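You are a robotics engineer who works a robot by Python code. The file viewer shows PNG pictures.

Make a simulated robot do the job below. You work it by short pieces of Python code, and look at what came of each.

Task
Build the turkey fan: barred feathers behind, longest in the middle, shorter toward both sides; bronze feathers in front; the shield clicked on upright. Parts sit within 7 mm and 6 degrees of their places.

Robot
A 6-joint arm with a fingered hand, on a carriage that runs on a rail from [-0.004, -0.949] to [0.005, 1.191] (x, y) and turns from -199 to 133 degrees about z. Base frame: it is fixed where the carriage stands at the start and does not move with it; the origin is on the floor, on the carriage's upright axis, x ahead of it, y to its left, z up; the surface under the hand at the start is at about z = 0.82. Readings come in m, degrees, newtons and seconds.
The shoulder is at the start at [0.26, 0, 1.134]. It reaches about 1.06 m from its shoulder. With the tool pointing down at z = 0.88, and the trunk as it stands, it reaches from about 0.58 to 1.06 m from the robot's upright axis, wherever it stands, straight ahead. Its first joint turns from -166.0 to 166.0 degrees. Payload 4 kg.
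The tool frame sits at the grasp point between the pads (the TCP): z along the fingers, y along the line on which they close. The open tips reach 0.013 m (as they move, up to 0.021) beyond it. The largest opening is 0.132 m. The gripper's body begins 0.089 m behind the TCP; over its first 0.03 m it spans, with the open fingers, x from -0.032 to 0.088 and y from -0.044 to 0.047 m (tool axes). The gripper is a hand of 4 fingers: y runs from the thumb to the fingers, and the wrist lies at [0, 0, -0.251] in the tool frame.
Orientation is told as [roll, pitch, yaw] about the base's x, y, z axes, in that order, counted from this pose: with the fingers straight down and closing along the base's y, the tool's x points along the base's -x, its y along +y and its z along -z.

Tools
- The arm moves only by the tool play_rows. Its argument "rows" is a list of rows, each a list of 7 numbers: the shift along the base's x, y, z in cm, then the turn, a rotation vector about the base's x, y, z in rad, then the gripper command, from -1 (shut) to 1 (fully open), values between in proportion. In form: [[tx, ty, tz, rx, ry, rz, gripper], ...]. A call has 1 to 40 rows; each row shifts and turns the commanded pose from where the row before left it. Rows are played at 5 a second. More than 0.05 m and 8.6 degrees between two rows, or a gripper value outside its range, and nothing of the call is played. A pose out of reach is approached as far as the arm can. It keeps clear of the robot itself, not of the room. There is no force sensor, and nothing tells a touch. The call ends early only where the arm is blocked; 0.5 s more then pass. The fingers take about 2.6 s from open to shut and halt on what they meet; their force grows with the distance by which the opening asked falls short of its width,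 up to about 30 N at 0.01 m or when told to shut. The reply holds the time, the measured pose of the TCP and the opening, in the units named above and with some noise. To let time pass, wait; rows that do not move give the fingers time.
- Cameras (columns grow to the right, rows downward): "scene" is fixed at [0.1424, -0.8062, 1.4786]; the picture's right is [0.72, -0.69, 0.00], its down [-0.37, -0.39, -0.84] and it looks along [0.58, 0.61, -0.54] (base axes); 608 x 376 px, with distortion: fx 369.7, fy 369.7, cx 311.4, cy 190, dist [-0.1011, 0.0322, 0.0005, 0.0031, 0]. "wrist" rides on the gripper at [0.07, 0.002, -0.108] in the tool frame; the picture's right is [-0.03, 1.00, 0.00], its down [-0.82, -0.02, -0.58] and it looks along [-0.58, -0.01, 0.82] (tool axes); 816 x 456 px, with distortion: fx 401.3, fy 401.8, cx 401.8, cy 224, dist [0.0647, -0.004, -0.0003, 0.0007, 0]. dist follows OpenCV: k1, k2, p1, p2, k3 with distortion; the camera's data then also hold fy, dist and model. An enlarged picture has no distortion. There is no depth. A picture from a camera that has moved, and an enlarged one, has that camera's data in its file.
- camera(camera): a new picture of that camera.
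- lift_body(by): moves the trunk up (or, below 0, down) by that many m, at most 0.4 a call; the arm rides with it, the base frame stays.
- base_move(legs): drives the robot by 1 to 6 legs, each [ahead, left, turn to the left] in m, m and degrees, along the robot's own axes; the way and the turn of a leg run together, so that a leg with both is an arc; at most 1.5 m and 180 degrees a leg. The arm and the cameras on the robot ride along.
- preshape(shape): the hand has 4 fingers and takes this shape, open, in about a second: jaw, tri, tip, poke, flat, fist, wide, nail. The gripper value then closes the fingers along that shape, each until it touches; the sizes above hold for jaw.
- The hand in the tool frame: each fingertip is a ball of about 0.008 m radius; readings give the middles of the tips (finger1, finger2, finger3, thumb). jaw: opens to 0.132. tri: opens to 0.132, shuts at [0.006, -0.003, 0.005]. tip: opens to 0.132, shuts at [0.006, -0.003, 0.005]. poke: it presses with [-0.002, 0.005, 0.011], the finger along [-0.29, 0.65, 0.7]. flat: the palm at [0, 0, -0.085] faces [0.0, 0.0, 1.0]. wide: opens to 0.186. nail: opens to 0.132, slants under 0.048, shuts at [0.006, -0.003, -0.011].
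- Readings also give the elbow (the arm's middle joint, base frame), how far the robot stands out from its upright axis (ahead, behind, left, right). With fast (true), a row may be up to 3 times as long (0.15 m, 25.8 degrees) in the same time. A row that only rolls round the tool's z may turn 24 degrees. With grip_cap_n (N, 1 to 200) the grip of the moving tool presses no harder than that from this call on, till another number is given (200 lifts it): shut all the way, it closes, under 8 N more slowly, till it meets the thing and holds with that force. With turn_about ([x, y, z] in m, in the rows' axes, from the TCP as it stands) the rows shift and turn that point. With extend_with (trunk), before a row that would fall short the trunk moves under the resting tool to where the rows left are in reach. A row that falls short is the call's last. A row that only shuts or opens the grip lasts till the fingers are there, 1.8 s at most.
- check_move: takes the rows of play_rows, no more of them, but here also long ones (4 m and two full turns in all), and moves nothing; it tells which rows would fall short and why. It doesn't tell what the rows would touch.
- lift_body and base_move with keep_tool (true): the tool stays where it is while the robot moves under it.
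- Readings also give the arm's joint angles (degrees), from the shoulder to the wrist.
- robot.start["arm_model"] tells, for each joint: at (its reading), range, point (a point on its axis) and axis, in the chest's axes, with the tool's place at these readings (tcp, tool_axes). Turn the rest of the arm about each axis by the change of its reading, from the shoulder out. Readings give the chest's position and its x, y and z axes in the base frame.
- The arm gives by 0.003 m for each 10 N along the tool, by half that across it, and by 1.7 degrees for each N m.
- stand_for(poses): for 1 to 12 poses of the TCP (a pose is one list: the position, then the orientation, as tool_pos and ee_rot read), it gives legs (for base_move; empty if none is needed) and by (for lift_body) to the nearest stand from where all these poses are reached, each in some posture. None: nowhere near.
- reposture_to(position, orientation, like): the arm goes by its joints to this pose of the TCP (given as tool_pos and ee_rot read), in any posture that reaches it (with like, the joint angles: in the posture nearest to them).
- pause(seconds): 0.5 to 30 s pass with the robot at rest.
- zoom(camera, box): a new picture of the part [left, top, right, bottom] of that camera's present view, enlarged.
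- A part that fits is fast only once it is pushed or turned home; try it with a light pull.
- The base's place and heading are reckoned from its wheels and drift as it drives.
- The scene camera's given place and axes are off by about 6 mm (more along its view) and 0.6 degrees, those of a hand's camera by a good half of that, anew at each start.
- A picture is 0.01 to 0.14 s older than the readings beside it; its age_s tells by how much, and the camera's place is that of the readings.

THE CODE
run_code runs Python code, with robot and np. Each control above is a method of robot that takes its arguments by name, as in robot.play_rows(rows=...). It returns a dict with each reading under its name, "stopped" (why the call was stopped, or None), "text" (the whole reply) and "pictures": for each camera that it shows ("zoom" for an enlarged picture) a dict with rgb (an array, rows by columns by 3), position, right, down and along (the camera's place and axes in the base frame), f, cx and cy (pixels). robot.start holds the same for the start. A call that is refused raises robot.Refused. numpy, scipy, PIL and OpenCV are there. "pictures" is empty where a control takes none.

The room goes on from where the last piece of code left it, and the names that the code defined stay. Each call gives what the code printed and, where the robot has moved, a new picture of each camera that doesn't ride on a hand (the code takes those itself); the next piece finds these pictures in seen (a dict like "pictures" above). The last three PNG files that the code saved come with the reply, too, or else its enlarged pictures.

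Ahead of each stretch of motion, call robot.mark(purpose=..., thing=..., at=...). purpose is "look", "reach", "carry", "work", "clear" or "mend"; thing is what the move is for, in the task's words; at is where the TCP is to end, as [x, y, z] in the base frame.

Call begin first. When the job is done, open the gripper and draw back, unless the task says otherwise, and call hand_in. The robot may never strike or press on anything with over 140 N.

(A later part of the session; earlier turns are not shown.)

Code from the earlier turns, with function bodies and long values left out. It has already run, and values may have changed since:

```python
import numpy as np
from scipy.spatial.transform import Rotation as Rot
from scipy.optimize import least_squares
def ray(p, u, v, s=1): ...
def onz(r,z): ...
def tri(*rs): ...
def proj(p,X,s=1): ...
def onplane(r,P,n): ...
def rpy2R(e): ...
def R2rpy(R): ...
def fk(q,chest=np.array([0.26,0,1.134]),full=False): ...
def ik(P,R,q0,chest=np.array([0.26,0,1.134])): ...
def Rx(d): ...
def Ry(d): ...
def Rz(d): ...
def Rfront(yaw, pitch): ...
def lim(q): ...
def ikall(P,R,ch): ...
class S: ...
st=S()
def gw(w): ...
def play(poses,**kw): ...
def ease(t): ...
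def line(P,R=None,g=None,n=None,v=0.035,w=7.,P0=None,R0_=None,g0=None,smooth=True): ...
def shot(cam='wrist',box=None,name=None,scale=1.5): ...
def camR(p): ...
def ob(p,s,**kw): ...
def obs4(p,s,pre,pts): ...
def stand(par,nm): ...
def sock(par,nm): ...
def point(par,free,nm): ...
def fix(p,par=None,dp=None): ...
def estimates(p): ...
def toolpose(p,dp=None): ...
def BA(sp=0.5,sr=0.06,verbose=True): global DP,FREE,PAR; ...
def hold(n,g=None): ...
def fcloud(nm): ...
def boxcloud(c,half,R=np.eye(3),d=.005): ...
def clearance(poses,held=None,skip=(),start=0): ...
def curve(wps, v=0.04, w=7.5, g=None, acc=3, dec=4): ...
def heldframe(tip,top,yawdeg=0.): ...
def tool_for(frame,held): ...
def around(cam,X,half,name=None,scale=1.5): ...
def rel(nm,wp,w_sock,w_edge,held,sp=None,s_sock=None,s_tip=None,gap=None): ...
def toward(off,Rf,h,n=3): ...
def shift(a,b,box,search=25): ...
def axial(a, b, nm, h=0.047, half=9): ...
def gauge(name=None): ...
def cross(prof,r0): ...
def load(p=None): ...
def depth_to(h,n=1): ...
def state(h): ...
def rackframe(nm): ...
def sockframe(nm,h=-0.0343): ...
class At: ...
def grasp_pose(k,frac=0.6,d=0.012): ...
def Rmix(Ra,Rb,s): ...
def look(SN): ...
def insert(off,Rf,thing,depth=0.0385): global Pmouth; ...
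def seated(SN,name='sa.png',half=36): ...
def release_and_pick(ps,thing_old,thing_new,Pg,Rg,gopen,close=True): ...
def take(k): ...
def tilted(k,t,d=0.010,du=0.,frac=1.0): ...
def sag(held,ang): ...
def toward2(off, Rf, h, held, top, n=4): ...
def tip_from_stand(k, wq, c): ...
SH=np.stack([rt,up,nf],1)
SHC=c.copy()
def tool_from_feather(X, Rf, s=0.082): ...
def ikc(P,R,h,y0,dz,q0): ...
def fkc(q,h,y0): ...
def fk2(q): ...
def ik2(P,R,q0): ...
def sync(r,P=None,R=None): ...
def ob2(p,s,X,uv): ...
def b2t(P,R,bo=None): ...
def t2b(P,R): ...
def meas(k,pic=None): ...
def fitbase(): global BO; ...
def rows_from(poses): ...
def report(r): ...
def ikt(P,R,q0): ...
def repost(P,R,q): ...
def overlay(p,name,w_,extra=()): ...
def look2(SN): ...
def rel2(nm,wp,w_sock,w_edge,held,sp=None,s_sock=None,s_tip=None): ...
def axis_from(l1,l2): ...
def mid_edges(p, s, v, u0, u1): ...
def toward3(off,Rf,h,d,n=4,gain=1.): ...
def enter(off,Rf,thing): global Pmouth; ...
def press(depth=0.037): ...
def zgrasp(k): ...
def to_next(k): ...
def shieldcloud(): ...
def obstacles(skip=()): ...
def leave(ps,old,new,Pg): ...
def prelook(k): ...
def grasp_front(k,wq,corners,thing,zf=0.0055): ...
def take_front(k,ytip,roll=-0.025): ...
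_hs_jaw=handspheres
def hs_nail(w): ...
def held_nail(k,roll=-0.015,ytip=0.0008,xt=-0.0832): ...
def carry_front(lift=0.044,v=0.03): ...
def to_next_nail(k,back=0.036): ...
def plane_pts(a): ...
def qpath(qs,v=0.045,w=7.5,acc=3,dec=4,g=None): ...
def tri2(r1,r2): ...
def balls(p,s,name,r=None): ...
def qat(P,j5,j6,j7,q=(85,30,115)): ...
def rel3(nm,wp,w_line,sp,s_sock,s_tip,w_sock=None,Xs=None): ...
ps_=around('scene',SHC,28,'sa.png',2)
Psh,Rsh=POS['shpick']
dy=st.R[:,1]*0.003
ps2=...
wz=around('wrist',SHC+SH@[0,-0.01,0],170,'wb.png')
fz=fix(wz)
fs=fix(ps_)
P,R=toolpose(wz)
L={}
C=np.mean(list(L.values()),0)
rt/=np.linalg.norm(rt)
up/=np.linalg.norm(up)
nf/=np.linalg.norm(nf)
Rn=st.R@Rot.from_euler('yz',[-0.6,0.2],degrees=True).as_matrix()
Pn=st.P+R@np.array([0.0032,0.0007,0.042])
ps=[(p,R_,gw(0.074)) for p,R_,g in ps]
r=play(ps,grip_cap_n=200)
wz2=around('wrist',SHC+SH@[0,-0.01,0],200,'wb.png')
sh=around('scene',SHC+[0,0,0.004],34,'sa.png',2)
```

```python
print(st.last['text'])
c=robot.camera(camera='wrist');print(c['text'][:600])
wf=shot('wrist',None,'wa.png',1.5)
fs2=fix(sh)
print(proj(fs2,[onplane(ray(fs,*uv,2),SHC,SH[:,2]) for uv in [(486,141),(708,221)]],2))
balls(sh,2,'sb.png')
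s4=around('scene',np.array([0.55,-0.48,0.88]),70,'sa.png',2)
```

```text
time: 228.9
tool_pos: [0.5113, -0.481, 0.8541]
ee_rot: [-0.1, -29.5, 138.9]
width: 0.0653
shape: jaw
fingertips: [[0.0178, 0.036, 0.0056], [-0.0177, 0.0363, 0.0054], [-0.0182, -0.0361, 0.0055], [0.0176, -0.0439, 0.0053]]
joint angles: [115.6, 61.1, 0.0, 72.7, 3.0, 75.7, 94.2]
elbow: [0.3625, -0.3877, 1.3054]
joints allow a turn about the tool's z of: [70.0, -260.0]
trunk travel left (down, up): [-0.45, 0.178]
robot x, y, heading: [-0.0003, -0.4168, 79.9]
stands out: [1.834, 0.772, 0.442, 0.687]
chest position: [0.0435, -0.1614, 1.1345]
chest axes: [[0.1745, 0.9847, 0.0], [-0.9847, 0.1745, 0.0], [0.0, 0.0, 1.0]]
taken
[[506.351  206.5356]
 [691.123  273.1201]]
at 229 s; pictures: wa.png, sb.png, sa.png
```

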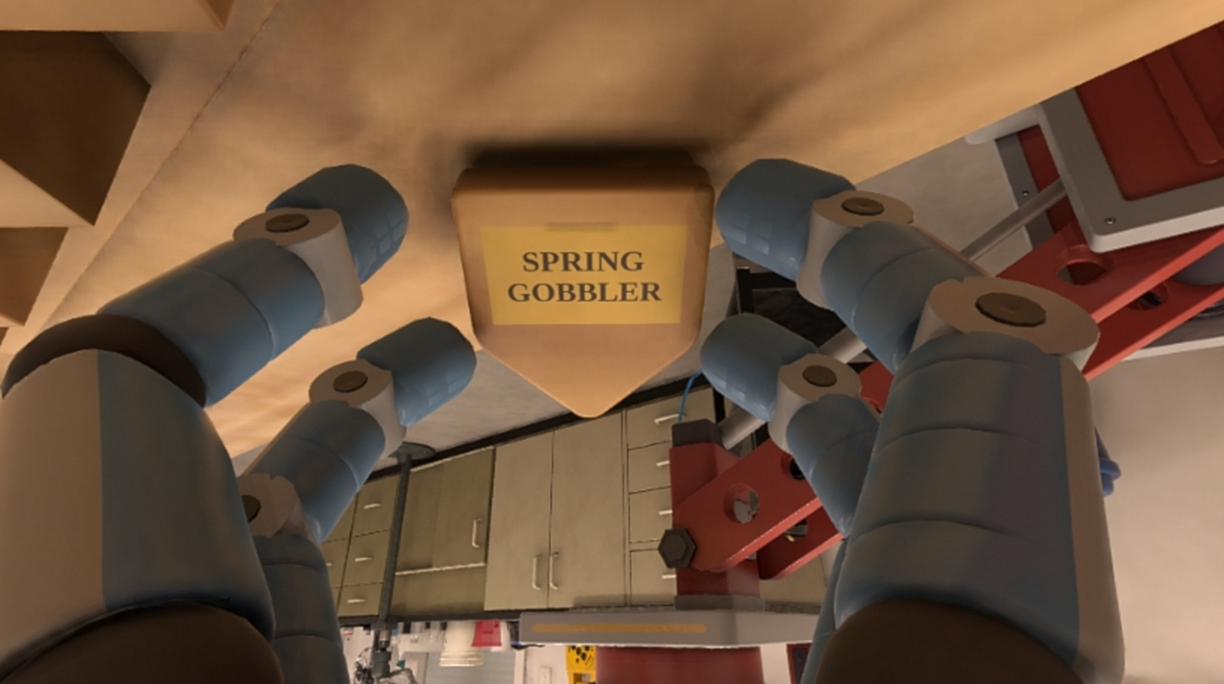

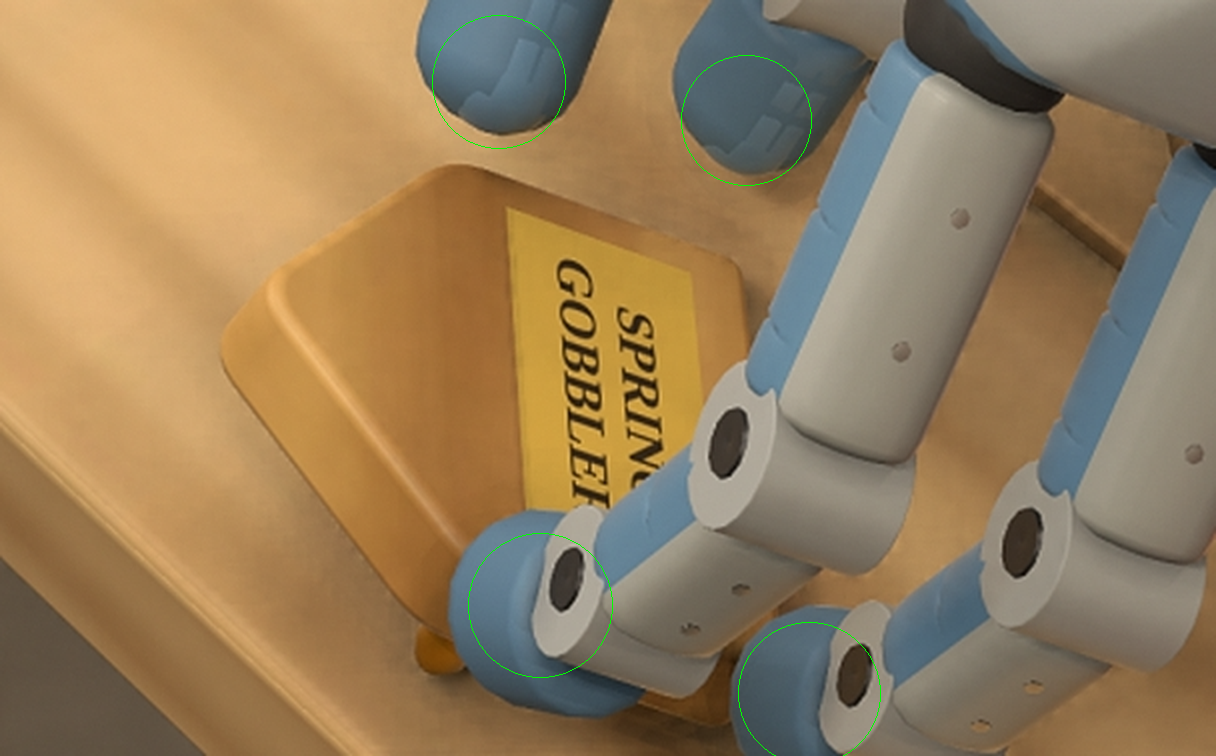

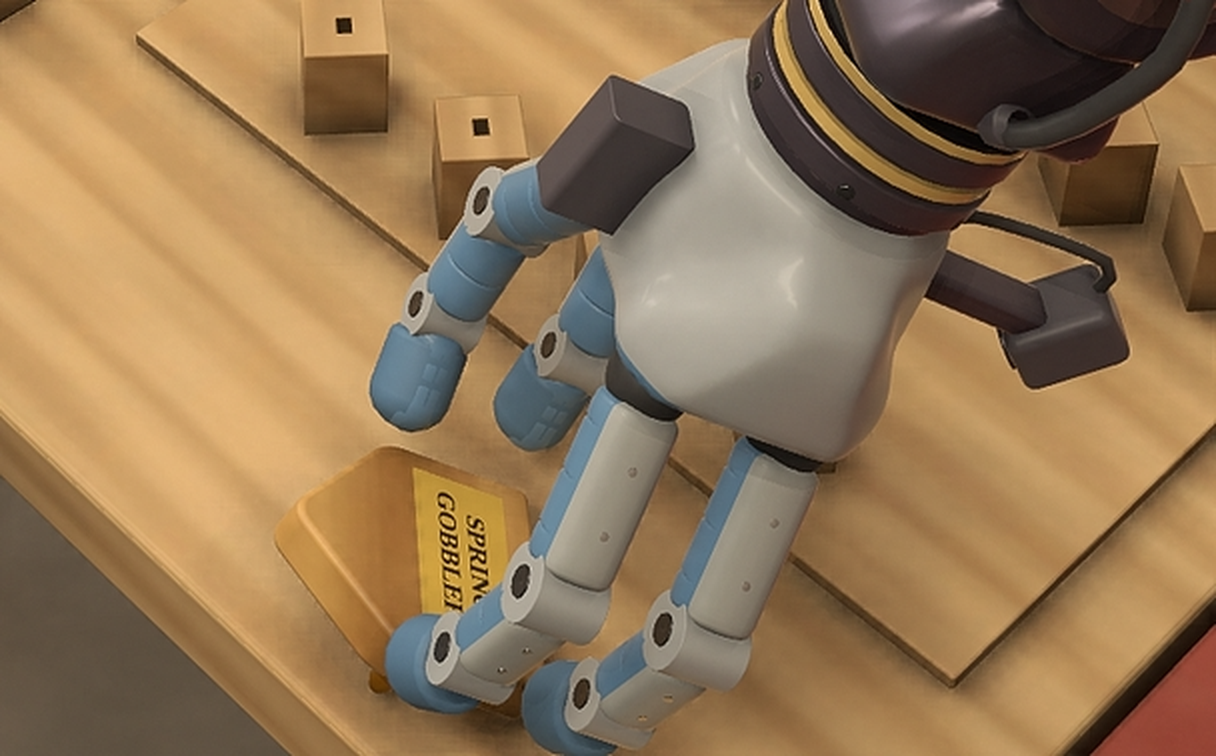

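```python
fz2=fix(wz2);P2,R2=toolpose(wz2)
A={'TL':((401,123),(395,127),(708,221)),'TR':((798,119),(817,125),(745,619)),'BR':((787,326),(801,323),(512,540)),'BL':((420,329),(420,326),(486,141))}
dist=(P2-fs2['position'])@fs2['along'];dh=(fs2['right']*-3+fs2['down']*-13)*dist/(fs2['f']*2);print('hand offset',dh*1e3,R2.T@dh*1e3)
L1=[];L2=[]
for k,(a,b,c) in A.items():
    X,e=tri2(ray(fz2,*b,1.5),ray(fz,*a,1.5));o,d=ray(fs,*c,2);X2,e2=tri2(ray(fz2,*b,1.5),(o-dh,d))
    L1.append(R2.T@(X-P2));L2.append(R2.T@(X2-P2));print(k,(L1[-1]*1e3).round(1),round(e*1e3,2),(L2[-1]*1e3).round(1),round(e2*1e3,2))
for z in (0.012,0.014,0.016):
    Q=np.array([R2.T@(onplane(ray(fz2,*v[1],1.5),P2+R2[:,2]*z,R2[:,2])-P2) for v in A.values()])*1e3
    print(z,Q.mean(0).round(1),'w top',round(Q[1,1]-Q[0,1],2),'w bot',round(Q[2,1]-Q[3,1],2),'h',round(Q[0,0]-Q[3,0],2),round(Q[1,0]-Q[2,0],2))
for z in (0.054,0.056,0.058):
    Q=np.array([R.T@(onplane(ray(fz,*v[0],1.5),P+R[:,2]*z,R[:,2])-P) for v in A.values()])*1e3
    print(z,Q.mean(0).round(1),'w top',round(Q[1,1]-Q[0,1],2),'w bot',round(Q[2,1]-Q[3,1],2),'h',round(Q[0,0]-Q[3,0],2),round(Q[1,0]-Q[2,0],2))
```

```text
hand offset [0.3041 0.8358 1.2672] [-0.9058 -0.8308 -0.9414]
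TL [ 12.3 -24.1  18.7] 0.75 [ 14.2 -23.2  14.7] 1.25
TR [14.6 23.1 13.1] 1.08 [14.  23.2 14.3] 1.33
BR [-12.2  23.1  14.1] 0.89 [-12.3  23.1  14.2] 1.06
BL [-13.4 -23.9  16.1] 0.75 [-12.2 -23.5  14.3] 0.8
0.012 [ 2.3  0.  12. ] w top 45.46 w bot 45.74 h 26.04 25.84
0.014 [ 1.1 -0.  14. ] w top 46.21 w bot 46.49 h 26.47 26.27
0.016 [-0.  -0.1 16. ] w top 46.95 w bot 47.24 h 26.9 26.69
0.054 [ 4.6  0.8 54. ] w top 45.29 w bot 45.71 h 25.94 25.99
0.056 [ 3.7  0.8 56. ] w top 45.85 w bot 46.27 h 26.25 26.31
0.058 [ 2.9  0.7 58. ] w top 46.4 w bot 46.83 h 26.57 26.63
at 229 s; pictures: none, as the robot has not moved
```

```python
Pg=st.P+R2@np.array([0.0011,0.0,0.0127]);Rr=st.R.copy()
robot.mark(purpose='reach',thing='shield',at=Pg.tolist())
r=play([(st.P.copy(),Rr,gw(0.080))]);print(r['fingertips'],r['width'])
if min(abs(t[1]) for t in r['fingertips'])>0.0395:
    r=play(line(Pg,Rr,st.g,4));print(r['fingertips'],r['width'])
wz3=around('wrist',SHC+SH@[0,-0.01,0],200,'wb.png')
sh=around('scene',SHC+[0,0,0.004],34,'sa.png',2)
```

```text
t 229.5 stopped None cmd [ 0.512 -0.482  0.853] err mm [0.  0.7 0.9] deg [-0.03 -0.24  0.17] w 0.0796 q [115.6, 61.0, 0.0, 72.7, 3.0, 75.7, 94.2]
[[0.0184, 0.0483, 0.0065], [-0.0176, 0.0477, 0.0054], [-0.0175, -0.0469, 0.005], [0.0183, -0.0478, 0.0063]] 0.0796
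t 230.8 stopped None cmd [ 0.508  -0.4784  0.8414] err mm [1.5 0.2 1.2] deg [-0.03 -0.24  0.24] w 0.0795 q [115.5, 61.6, 0.0, 73.5, 3.0, 74.3, 94.1]
[[0.0184, 0.0483, 0.0065], [-0.0176, 0.0477, 0.0054], [-0.0175, -0.0469, 0.005], [0.0183, -0.0478, 0.0063]] 0.0795
at 231 s; pictures: scene, wb.png, sa.png
```

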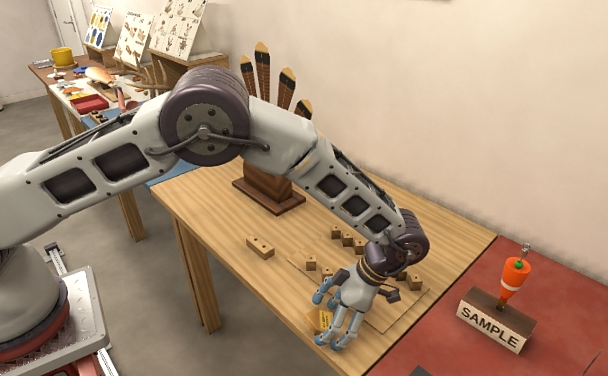

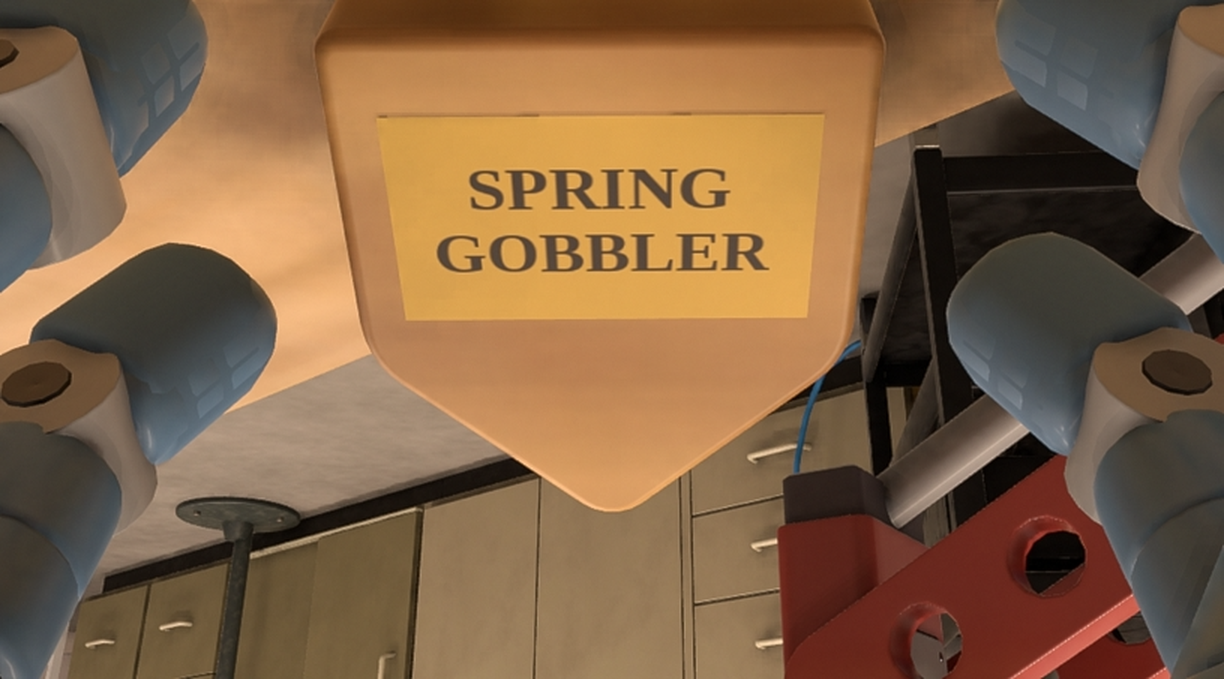

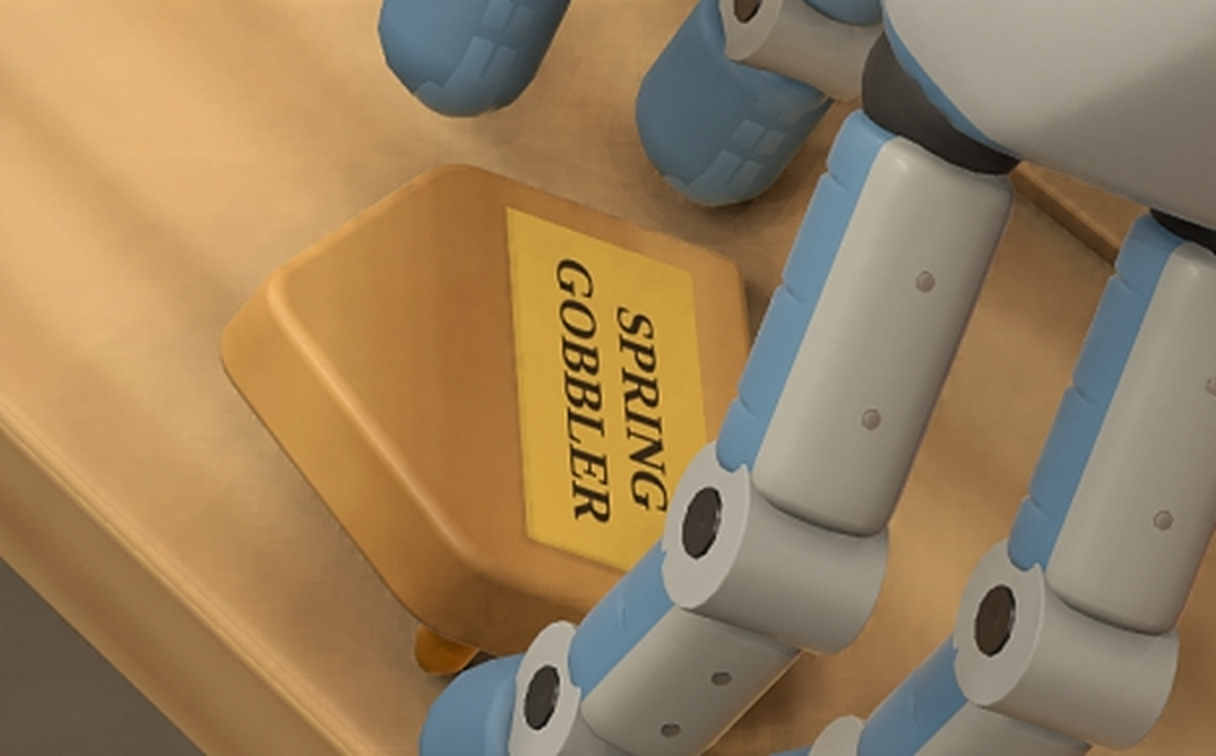

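```python
LAB=np.array([[13.17,-23.2,0],[13.17,23.2,0],[-13.17,23.2,0],[-13.17,-23.2,0]])*1e-3
def labelpose(p,uv,s=1.5,full=False):
    f_=fix(p);P,R=toolpose(p)
    def f(x):
        Q=Rot.from_rotvec(np.radians(x[3:])).as_matrix();X=(LAB@Q.T+x[:3]*1e-3)@R.T+P
        return np.r_[((proj(f_,X,s)-np.array(uv))/1.0).ravel(),x[3:5]/(3. if full else 0.7)]
    s_=least_squares(f,np.zeros(6));print('label in tool',s_.x.round(2),'rms',np.sqrt((s_.fun[:8]**2).mean()).round(2));return s_.x
x=labelpose(wz,[v[0] for v in A.values()],full=True);x=labelpose(wz2,[v[1] for v in A.values()],full=True)
x=labelpose(wz3,[(377,116),(825,113),(807,317),(405,321)],full=True)
P3,R3=toolpose(wz3)
for t in st.last['fingertips']: print((P3+R3@np.array(t)).round(4))
balls(sh,2,'sb.png')
```

```text
label in tool [ 3.17  0.76 57.38  0.22 -1.04  0.32] rms 0.46
label in tool [ 0.99 -0.02 14.25  0.5  -0.42  0.65] rms 0.38
label in tool [-0.49  0.01  3.49  0.66 -0.95  0.62] rms 0.29
[ 0.4873 -0.523   0.8278]
[ 0.4645 -0.5023  0.8464]
[ 0.5271 -0.4313  0.8469]
[ 0.5507 -0.4507  0.8281]
at 231 s; pictures: sb.png
```

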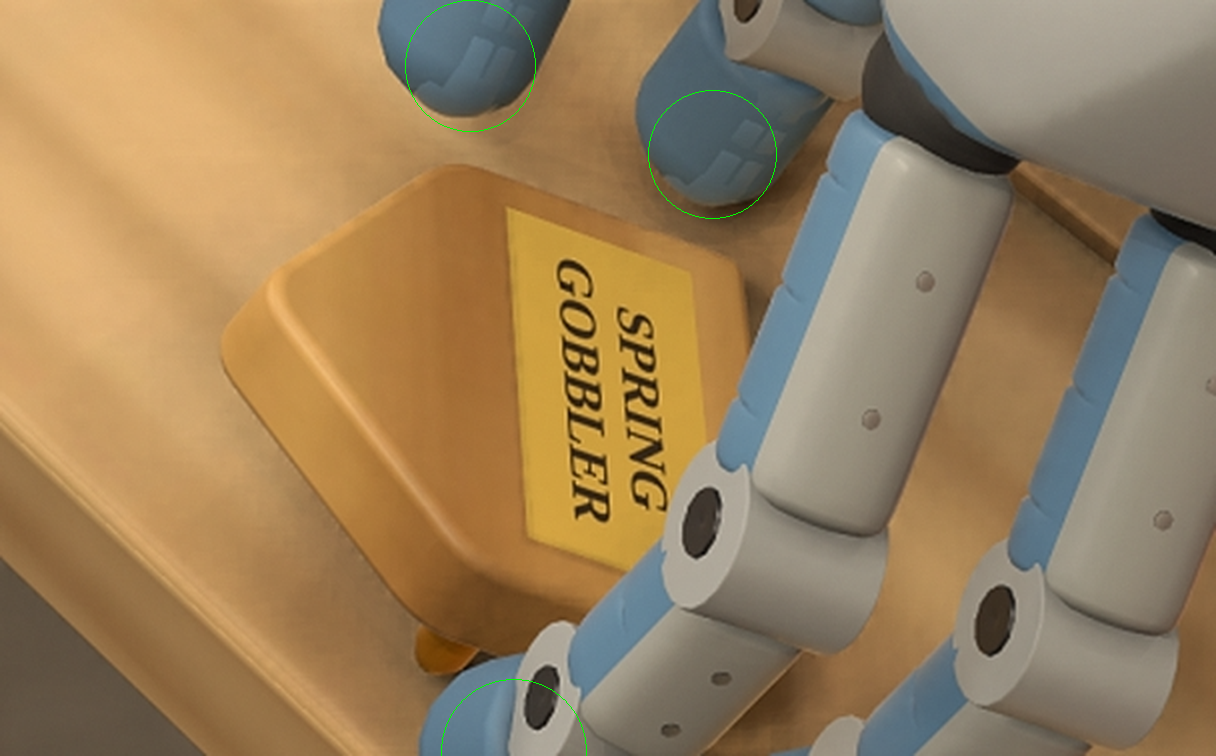

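```python
Pg=st.P+R3@np.array([-0.0004,0,0.0018]);Rr=st.R.copy()
r=play([(Pg,Rr,st.g),(Pg,Rr,-1.),(Pg,Rr,-1.)],grip_cap_n=25);print(r['fingertips'],r['width'])
wz4=shot('wrist',[196,80,596,304],'wb.png',1.5)
sh=around('scene',SHC+[0,0,0.004],34,'sa.png',2)
```

```text
t 232.2 stopped None cmd [ 0.5071 -0.4776  0.84  ] err mm [0.3 0.4 2.1] deg [-0.13 -0.19  0.2 ] w 0.0561 q [115.5, 61.4, 0.0, 74.1, 2.9, 73.9, 94.2]
[[0.0174, 0.0419, 0.005], [-0.018, 0.036, 0.0058], [-0.0185, -0.0349, 0.0064], [0.0181, -0.0348, 0.0056]] 0.0561
at 232 s; pictures: scene, wb.png, sa.png
```

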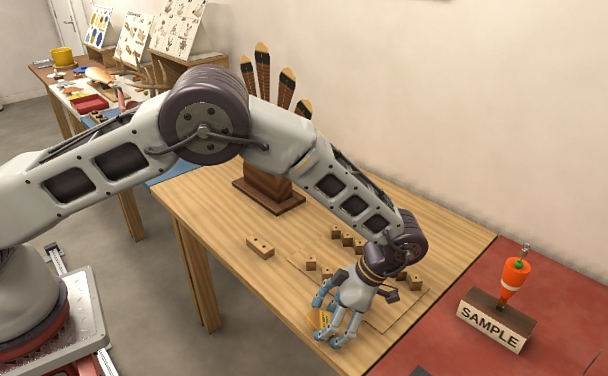

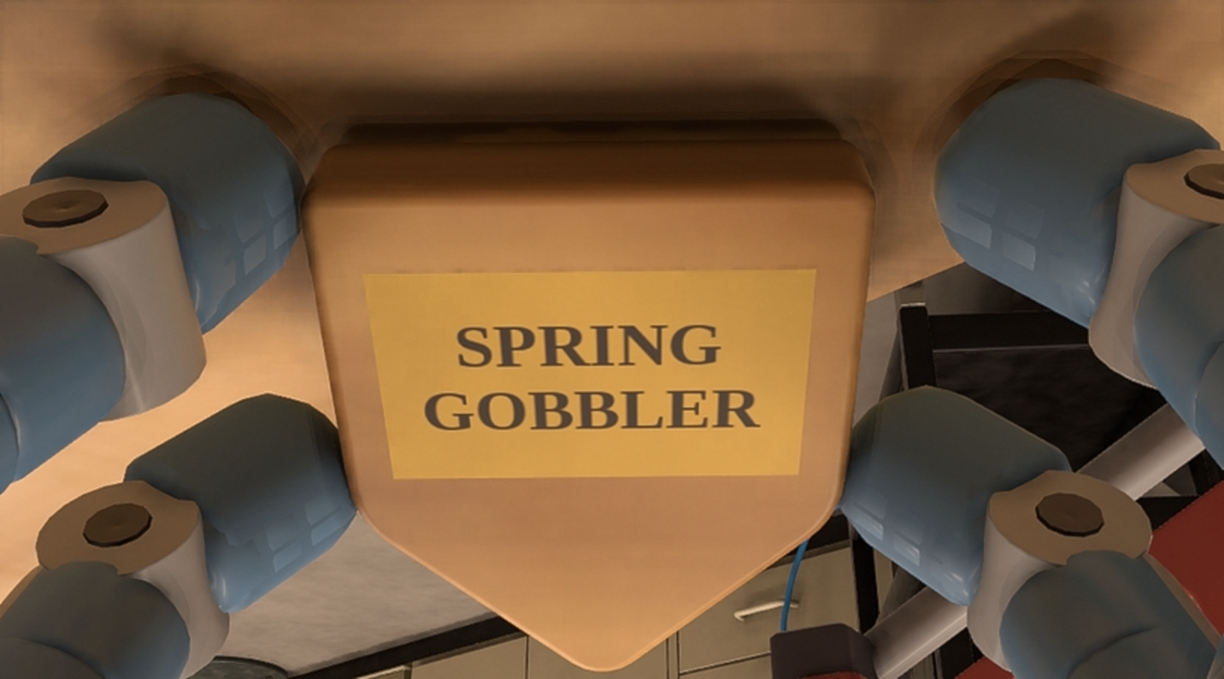

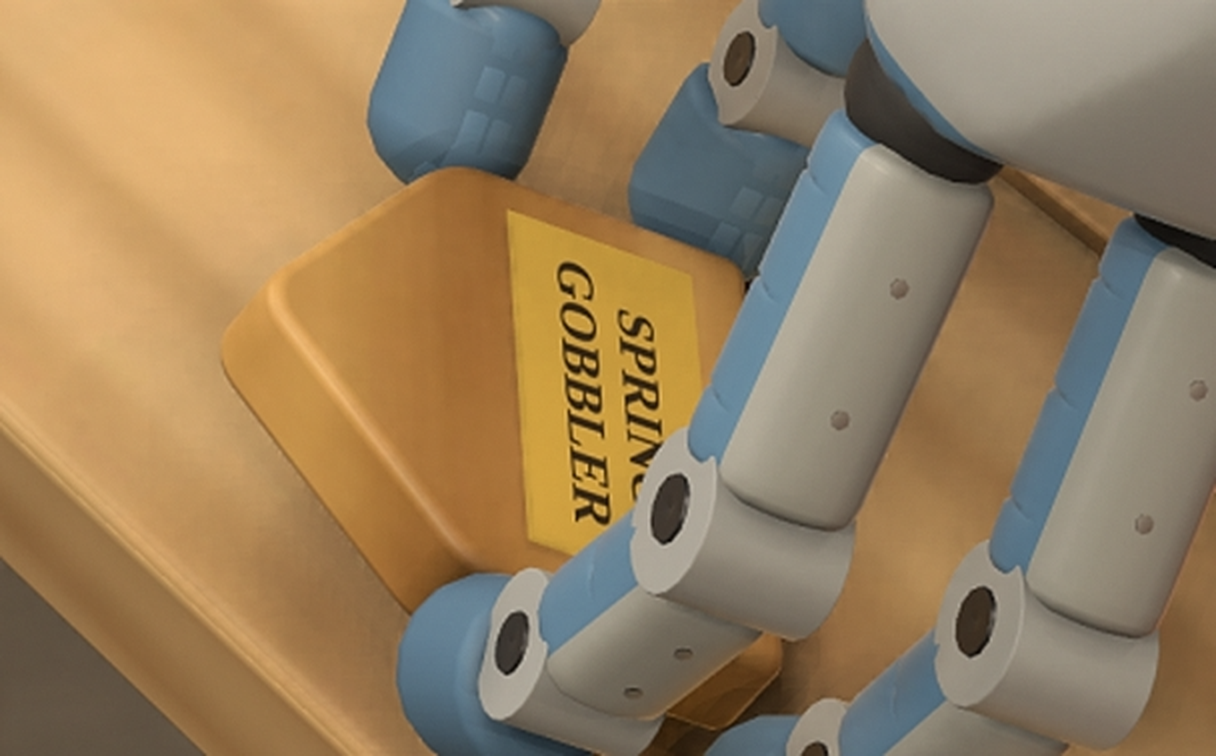

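```python
x=labelpose(wz4,[(365,274),(817,268),(798,474),(393,479)],full=True)
robot.mark(purpose='carry',thing='shield',at=[0.693,0.0088,0.903])
P0=st.P.copy();Rr=st.R.copy()
r=play([(P0+[0,0,h],Rr,-1.) for h in (0.003,0.005,0.007,0.009,0.010)]);print(r['fingertips'],r['width'])
wz5=shot('wrist',[196,80,596,304],'wb.png',1.5)
sh=around('scene',SHC+[0,0,0.004],34,'sa.png',2)
```

```text
label in tool [ 0.19  0.26  2.07  1.15 -0.77  0.64] rms 0.4
t 233.7 stopped None cmd [ 0.5071 -0.4776  0.85  ] err mm [1.1 0.5 0.9] deg [-0.01 -0.28  0.22] w 0.0253 q [115.5, 60.6, 0.0, 74.2, 3.1, 74.6, 94.1]
[[0.0181, 0.0, -0.0043], [-0.0177, 0.0063, -0.003], [-0.0182, -0.0036, -0.005], [0.018, -0.0103, -0.001]] 0.0253
at 235 s; pictures: scene, wb.png, sa.png
```

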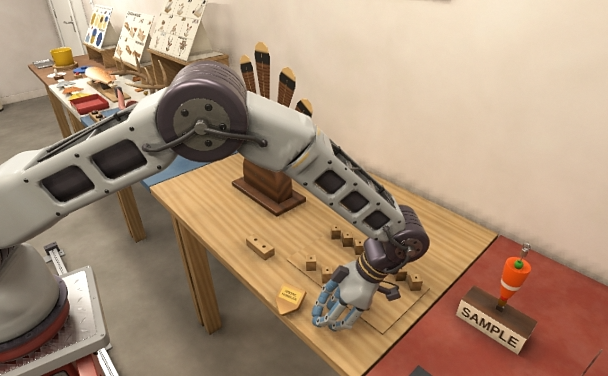

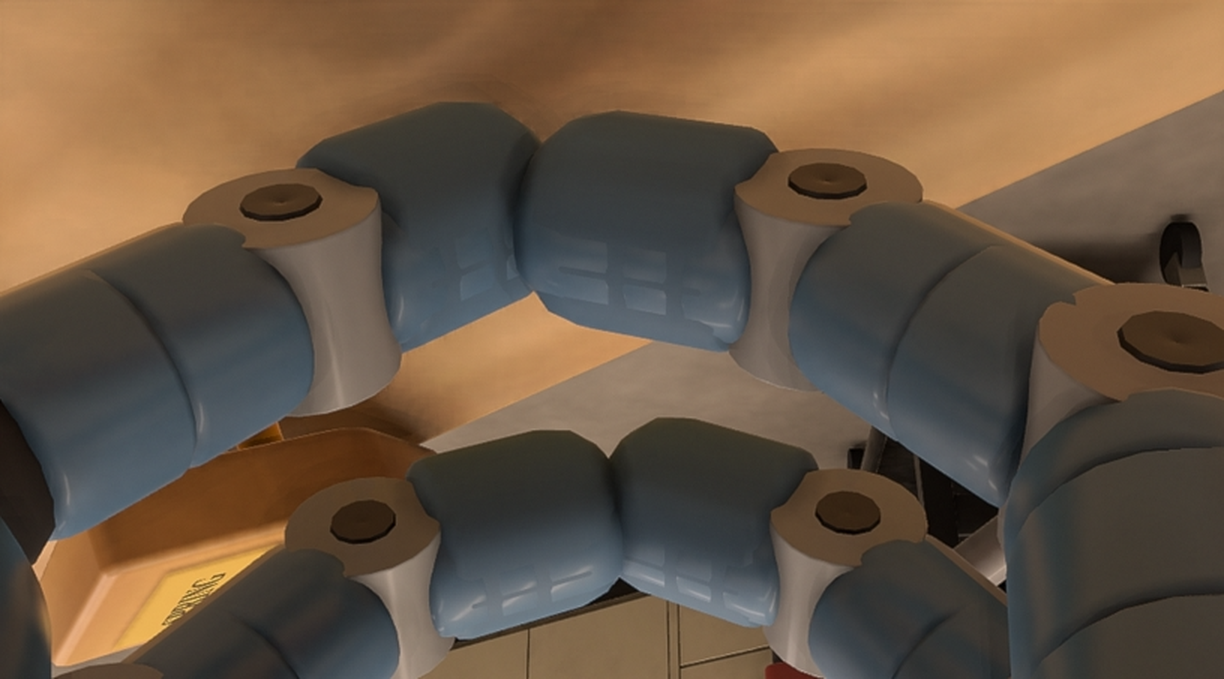

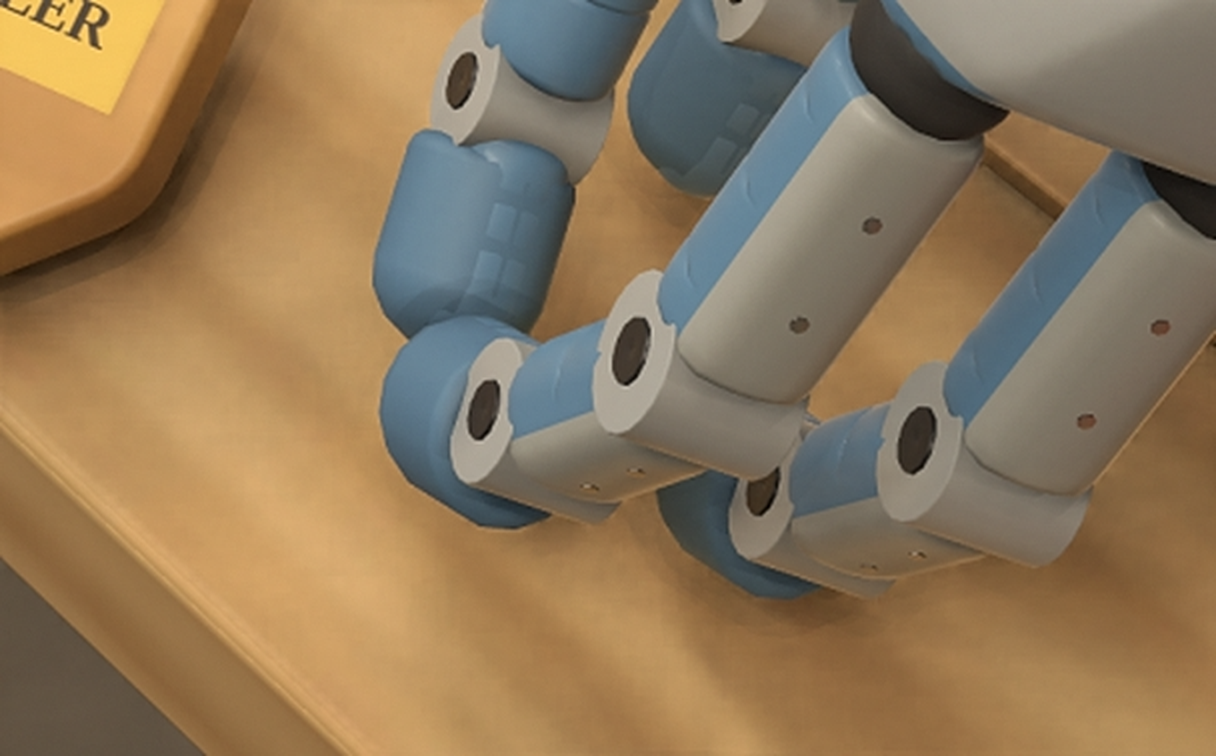

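```python
p6=shot('scene',[260,278,324,318],'sa.png',2)
wf6=shot('wrist',None,'wa.png',1.5)
p7=shot('scene',[220,235,380,345],'sb.png',2)
```

```text
at 236 s; pictures: sa.png, wa.png, sb.png
```

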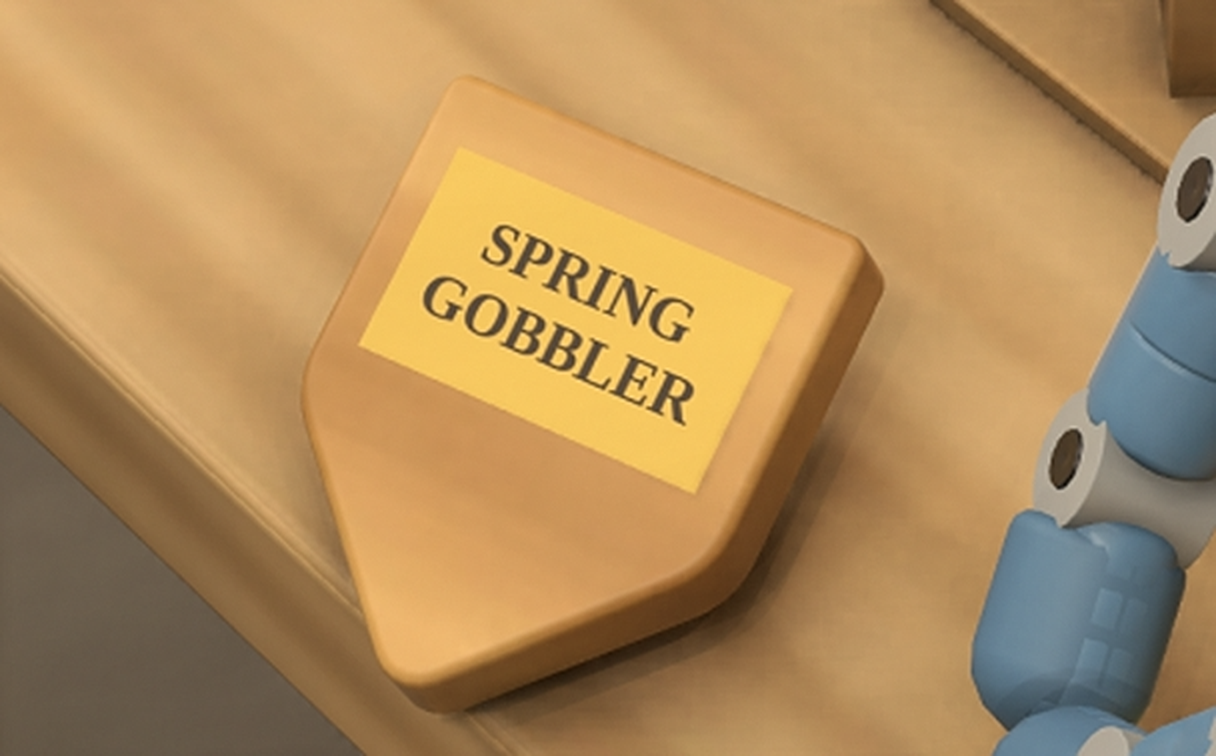

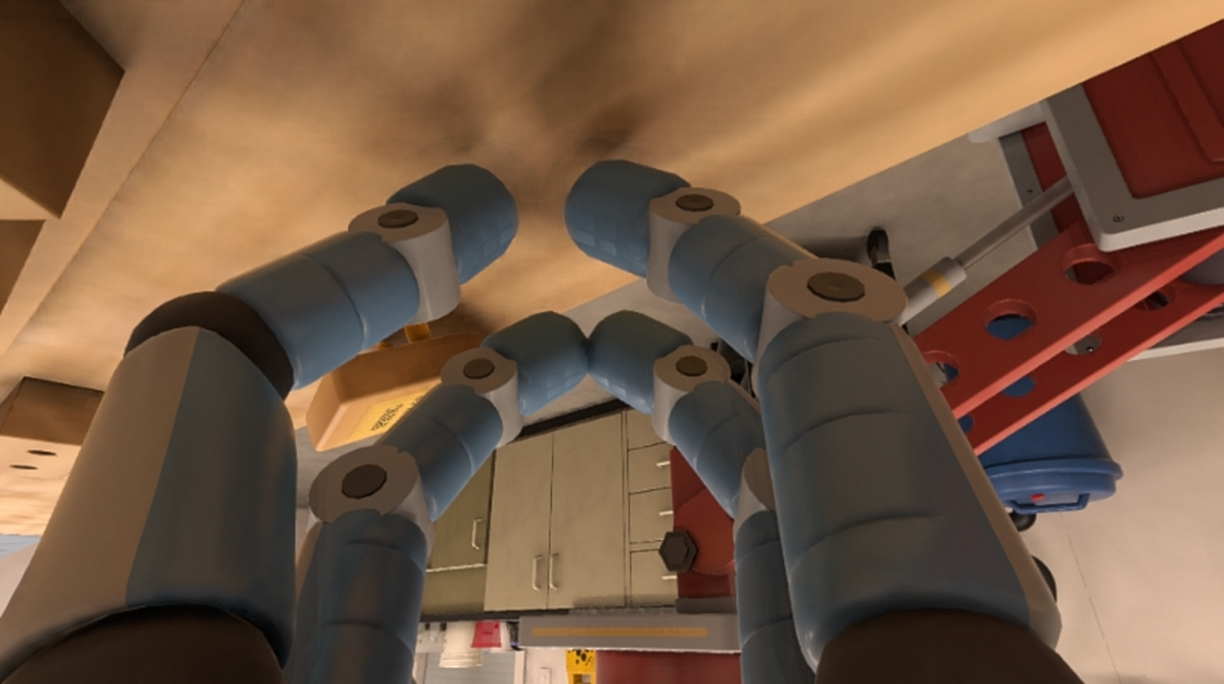

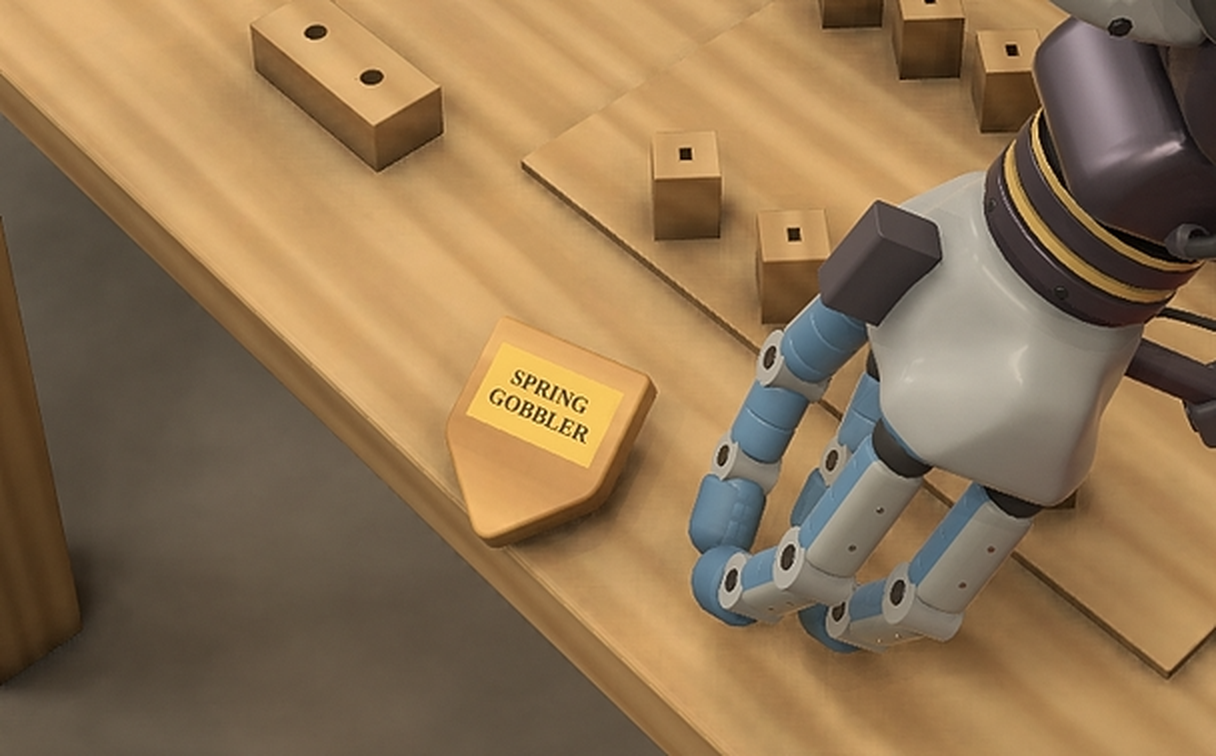

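```python
f6=fix(p6);uv6=np.array([(461,147),(794,288),(696,494),(360,345)])
LABs=LAB[:,[1,0,2]]   # u,v,n
def pnp(f_,uv,s,C0,S0,zc=None):
    def f(x):
        S=Rot.from_rotvec(x[3:]).as_matrix()@S0;C=C0+x[:3]*1e-3
        r=list((proj(f_,LABs@S.T+C,s)-uv).ravel())
        if zc is not None: r.append((C[2]-zc)*1e3*3)
        return r
    s_=least_squares(f,np.zeros(6));return C0+s_.x[:3]*1e-3,Rot.from_rotvec(s_.x[3:]).as_matrix()@S0,np.abs(s_.fun).max()
up0=np.array([0.86,0.33,0.39]);up0/=np.linalg.norm(up0);rt0=np.cross(up0,[0,0,1.]);rt0/=np.linalg.norm(rt0);S0=np.stack([rt0,up0,np.cross(rt0,up0)],1)
C0=onz(ray(f6,578,318,2),0.85)
for zc in (None,0.847,0.850,0.853):
    C6,S6,e=pnp(f6,uv6,2,C0,S0,zc);print(zc,C6.round(4),S6[:,0].round(3),S6[:,1].round(3),round(e,2))
Ca,Sa,e=pnp(fs,np.array([v[2] for v in A.values()]),2,SHC,SH);print('old',Ca,Sa[:,1],e)
C6,S6,e=pnp(f6,uv6,2,C0,S0,0.850)
Rs=np.stack([S6[:,1],S6[:,0],-S6[:,2]],1)
for q in ([105,35,0,125,60,20,0],[105,35,0,125,-60,-20,100],[105,35,0,125,90,-20,0],[105,35,0,125,-90,20,120]):
    print(ikt(C6,Rs,q),ikt(C6+S6[:,2]*0.05,Rs,q)[0])
print(robot.start['arm_model'])
for uv in [(0,262),(360,608),(520,750)]: print(onz(ray(f6,*uv,2),0.820))
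```

```text
None [ 0.5    -0.374   0.8416] [ 0.319 -0.948 -0.007] [0.856 0.284 0.432] 0.38
0.847 [ 0.4971 -0.3776  0.8469] [ 0.308 -0.951  0.009] [0.858 0.282 0.428] 1.16
0.85 [ 0.4955 -0.3796  0.8499] [ 0.303 -0.953  0.018] [0.86  0.281 0.426] 1.73
0.853 [ 0.4938 -0.3816  0.8528] [ 0.297 -0.954  0.027] [0.861 0.28  0.425] 2.29
old [ 0.5116 -0.4714  0.835 ] [ 0.6513 -0.5711 -0.4997] 0.2305177369125886
(array([115.3,  39.6,   0. , 127.1,  99.7,  19.6, -60.5]), 0.0) [117.6  32.6   0.  129.9  85.5  20.  -47.8]
(array([115.3,  39.6,   0. , 127.1, -80.3, -19.6, 119.5]), 0.0) [117.5  32.6   0.  129.9 -94.5 -20.  132.2]
(array([115.3,  39.6,   0. , 127.1,  99.7,  19.6, -60.5]), 0.0) [117.6  32.6   0.  129.9  85.5  20.  -47.8]
(array([115.3,  39.6,   0. , 127.1, -80.3, -19.6, 119.5]), 0.0) [117.5  32.6   0.  129.9 -94.5 -20.  132.2]
{'at': [-4.76, -18.54, 0.0, 117.02, -0.01, 81.52, -85.24], 'range': [[-164.0, 164.0], [-84.0, 118.0], [0.0, 0.0], [2.0, 147.0], [-164.0, 164.0], [-115.0, 115.0], [-172.0, 172.0]], 'point': [[0.0, 0.0, -0.1625], [0.0, 0.0, 0.0], [-0.0403, -0.0034, 0.1206], [-0.0965, -0.008, 0.4147], [0.028, 0.0023, 0.4366], [0.28, 0.0233, 0.3989], [0.28, 0.0233, 0.3289]], 'axis': [[0.0, 0.0, -1.0], [-0.083, 0.9965, 0.0], [0.0, 0.0, 0.0], [-0.083, 0.9965, 0.0], [0.9857, 0.0821, -0.1474], [-0.083, 0.9965, -0.0001], [0.0, -0.0001, -1.0]], 'slides': [False, False, False, False, False, False, False], 'tcp': [0.28, 0.0233, 0.1476], 'tool_axes': [[-1.0, -0.0001, 0.0], [-0.0001, 1.0, -0.0001], [0.0, -0.0001, -1.0]]}
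[ 0.4656 -0.3033  0.82  ]
[ 0.4647 -0.375   0.82  ]
[ 0.4654 -0.4033  0.82  ]
at 236 s; pictures: none, as the robot has not moved
```

```python
LABs=LAB[:,[1,0,2]]*0.987
C6,S6,e=pnp(f6,uv6,2,C0,S0,0.849);print(C6,S6,e)
SHC,SH=C6.copy(),S6.copy();SHON=True
Rs=np.stack([SH[:,1],SH[:,0],-SH[:,2]],1);Ph=SHC+SH[:,2]*0.042
qh=ikt(Ph,Rs,[117.5,32.6,0,129.9,-94.5,-20,132.2])[0]
q0=ikt(st.P,st.R,st.last['joint angles'])[0];q1=ikt(st.P+[0,0,0.025],st.R,q0)[0]
qs=[q0,q1,qat([0.505,-0.465,0.905],-14,52,100,(115,45,95)),qat([0.495,-0.425,0.912],-58,8,119,(115,35,120)),qat([0.488,-0.405,0.908],-60,-6,111,(115,35,120)),qh]
print(np.round(qs))
best=None
for w_ in np.linspace(6.5,8.2,14):
    for acc in (2,2.5,3):
        ps,Q=qpath(qs,w=w_,acc=acc,g=lambda s:gw(0.080));m=np.abs(Q[:,5]).min()
        if best is None or m-0.1*len(ps)>best[0]: best=(m-0.1*len(ps),ps,Q)
_,ps,Q=best
for (p,R_,g),q in zip(ps,Q): print(p.round(3),q.round(0),np.round(R2rpy(R_)))
clearance(ps);print(robot.check_move(rows=rows_from(ps))['text'][:200])
with At(ps[-1]): clearance(line(SHC-SH[:,2]*0.0,Rs,gw(0.08),3))
print(c.keys())
```

```text
[ 0.4959 -0.379   0.849 ] [[ 0.3204  0.8555 -0.4067]
 [-0.9472  0.2847 -0.1473]
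 [-0.0102  0.4324  0.9016]] 0.4821356062227551
[[116.  61.   0.  74.   3.  75.  94.]
 [116.  58.   0.  75.   3.  76.  94.]
 [108.  44.   0.  96. -14.  52. 100.]
 [107.  31.   0. 126. -58.   8. 119.]
 [111.  30.   0. 130. -60.  -6. 111.]
 [118.  34.   0. 128. -98. -22. 134.]]
[ 0.507 -0.478  0.857] [116.  60.   0.  74.   3.  75.  94.] [ -0. -30. 139.]
[ 0.508 -0.478  0.879] [116.  58.   0.  75.   3.  76.  94.] [ -0. -29. 139.]
[ 0.511 -0.475  0.9  ] [114.  54.   0.  79.   0.  72.  95.] [  2. -25. 140.]
[ 0.511 -0.468  0.904] [112.  50.   0.  85.  -4.  66.  97.] [  5. -20. 143.]
[ 0.509 -0.464  0.904] [110.  47.   0.  90.  -9.  59.  98.] [  8. -16. 146.]
[ 0.505 -0.465  0.905] [108.  44.   0.  96. -14.  52. 100.] [ 11. -11. 150.]
[ 0.498 -0.474  0.909] [108.  41.   0. 101. -20.  45. 103.] [ 14.  -6. 154.]
[ 0.493 -0.481  0.913] [108.  39.   0. 106. -28.  39. 106.] [ 17.  -2. 159.]
[ 0.491 -0.484  0.917] [107.  37.   0. 111. -36.  33. 110.] [ 19.   2. 164.]
[ 0.491 -0.478  0.92 ] [107.  35.   0. 115. -44.  26. 114.] [ 20.   5. 170.]
[ 0.493 -0.463  0.919] [107.  33.   0. 120. -52.  19. 117.] [ 19.   9. 176.]
[ 0.494 -0.438  0.915] [107.  31.   0. 124. -57.  11. 119.] [  17.   12. -179.]
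[ 0.492 -0.413  0.909] [108.  31.   0. 127. -59.   4. 117.] [  13.   15. -175.]
[ 0.486 -0.405  0.906] [110.  30.   0. 130. -59.  -4. 112.] [  11.   19. -170.]
[ 0.495 -0.404  0.909] [113.  31.   0. 130. -66. -11. 114.] [   9.   24. -167.]
[ 0.493 -0.396  0.902] [116.  32.   0. 130. -79. -17. 121.] [   6.   26. -164.]
[ 0.486 -0.389  0.894] [117.  33.   0. 129. -89. -20. 128.] [   2.   26. -162.]
[ 0.481 -0.386  0.888] [118.  34.   0. 129. -96. -21. 133.] [   0.   26. -162.]
[ 0.479 -0.385  0.887] [118.  34.   0. 128. -98. -22. 134.] [  -1.   26. -162.]
19 rows; [(('hand', 'table'), 6, 0), (('hand', 'shield'), 20, 0), (('hand', 'stands'), 23, 0)]
every row is in reach
fingertips at the last pose, as now bent (base frame): [[0.498, -0.383, 0.892], [0.468, -0.396, 0.875], [0.464, -0.382, 0.876], [0.491, -0.361, 0.891]]
3 rows; [(('hand', 'table'), 3, 2), (('hand', 'shield'), 11, 2)]
Traceback (most recent call last):
  File "code163", line 18, in <module>
    print(c.keys())
          ^^^^^^
AttributeError: 'tuple' object has no attribute 'keys'
at 236 s; pictures: scene
```

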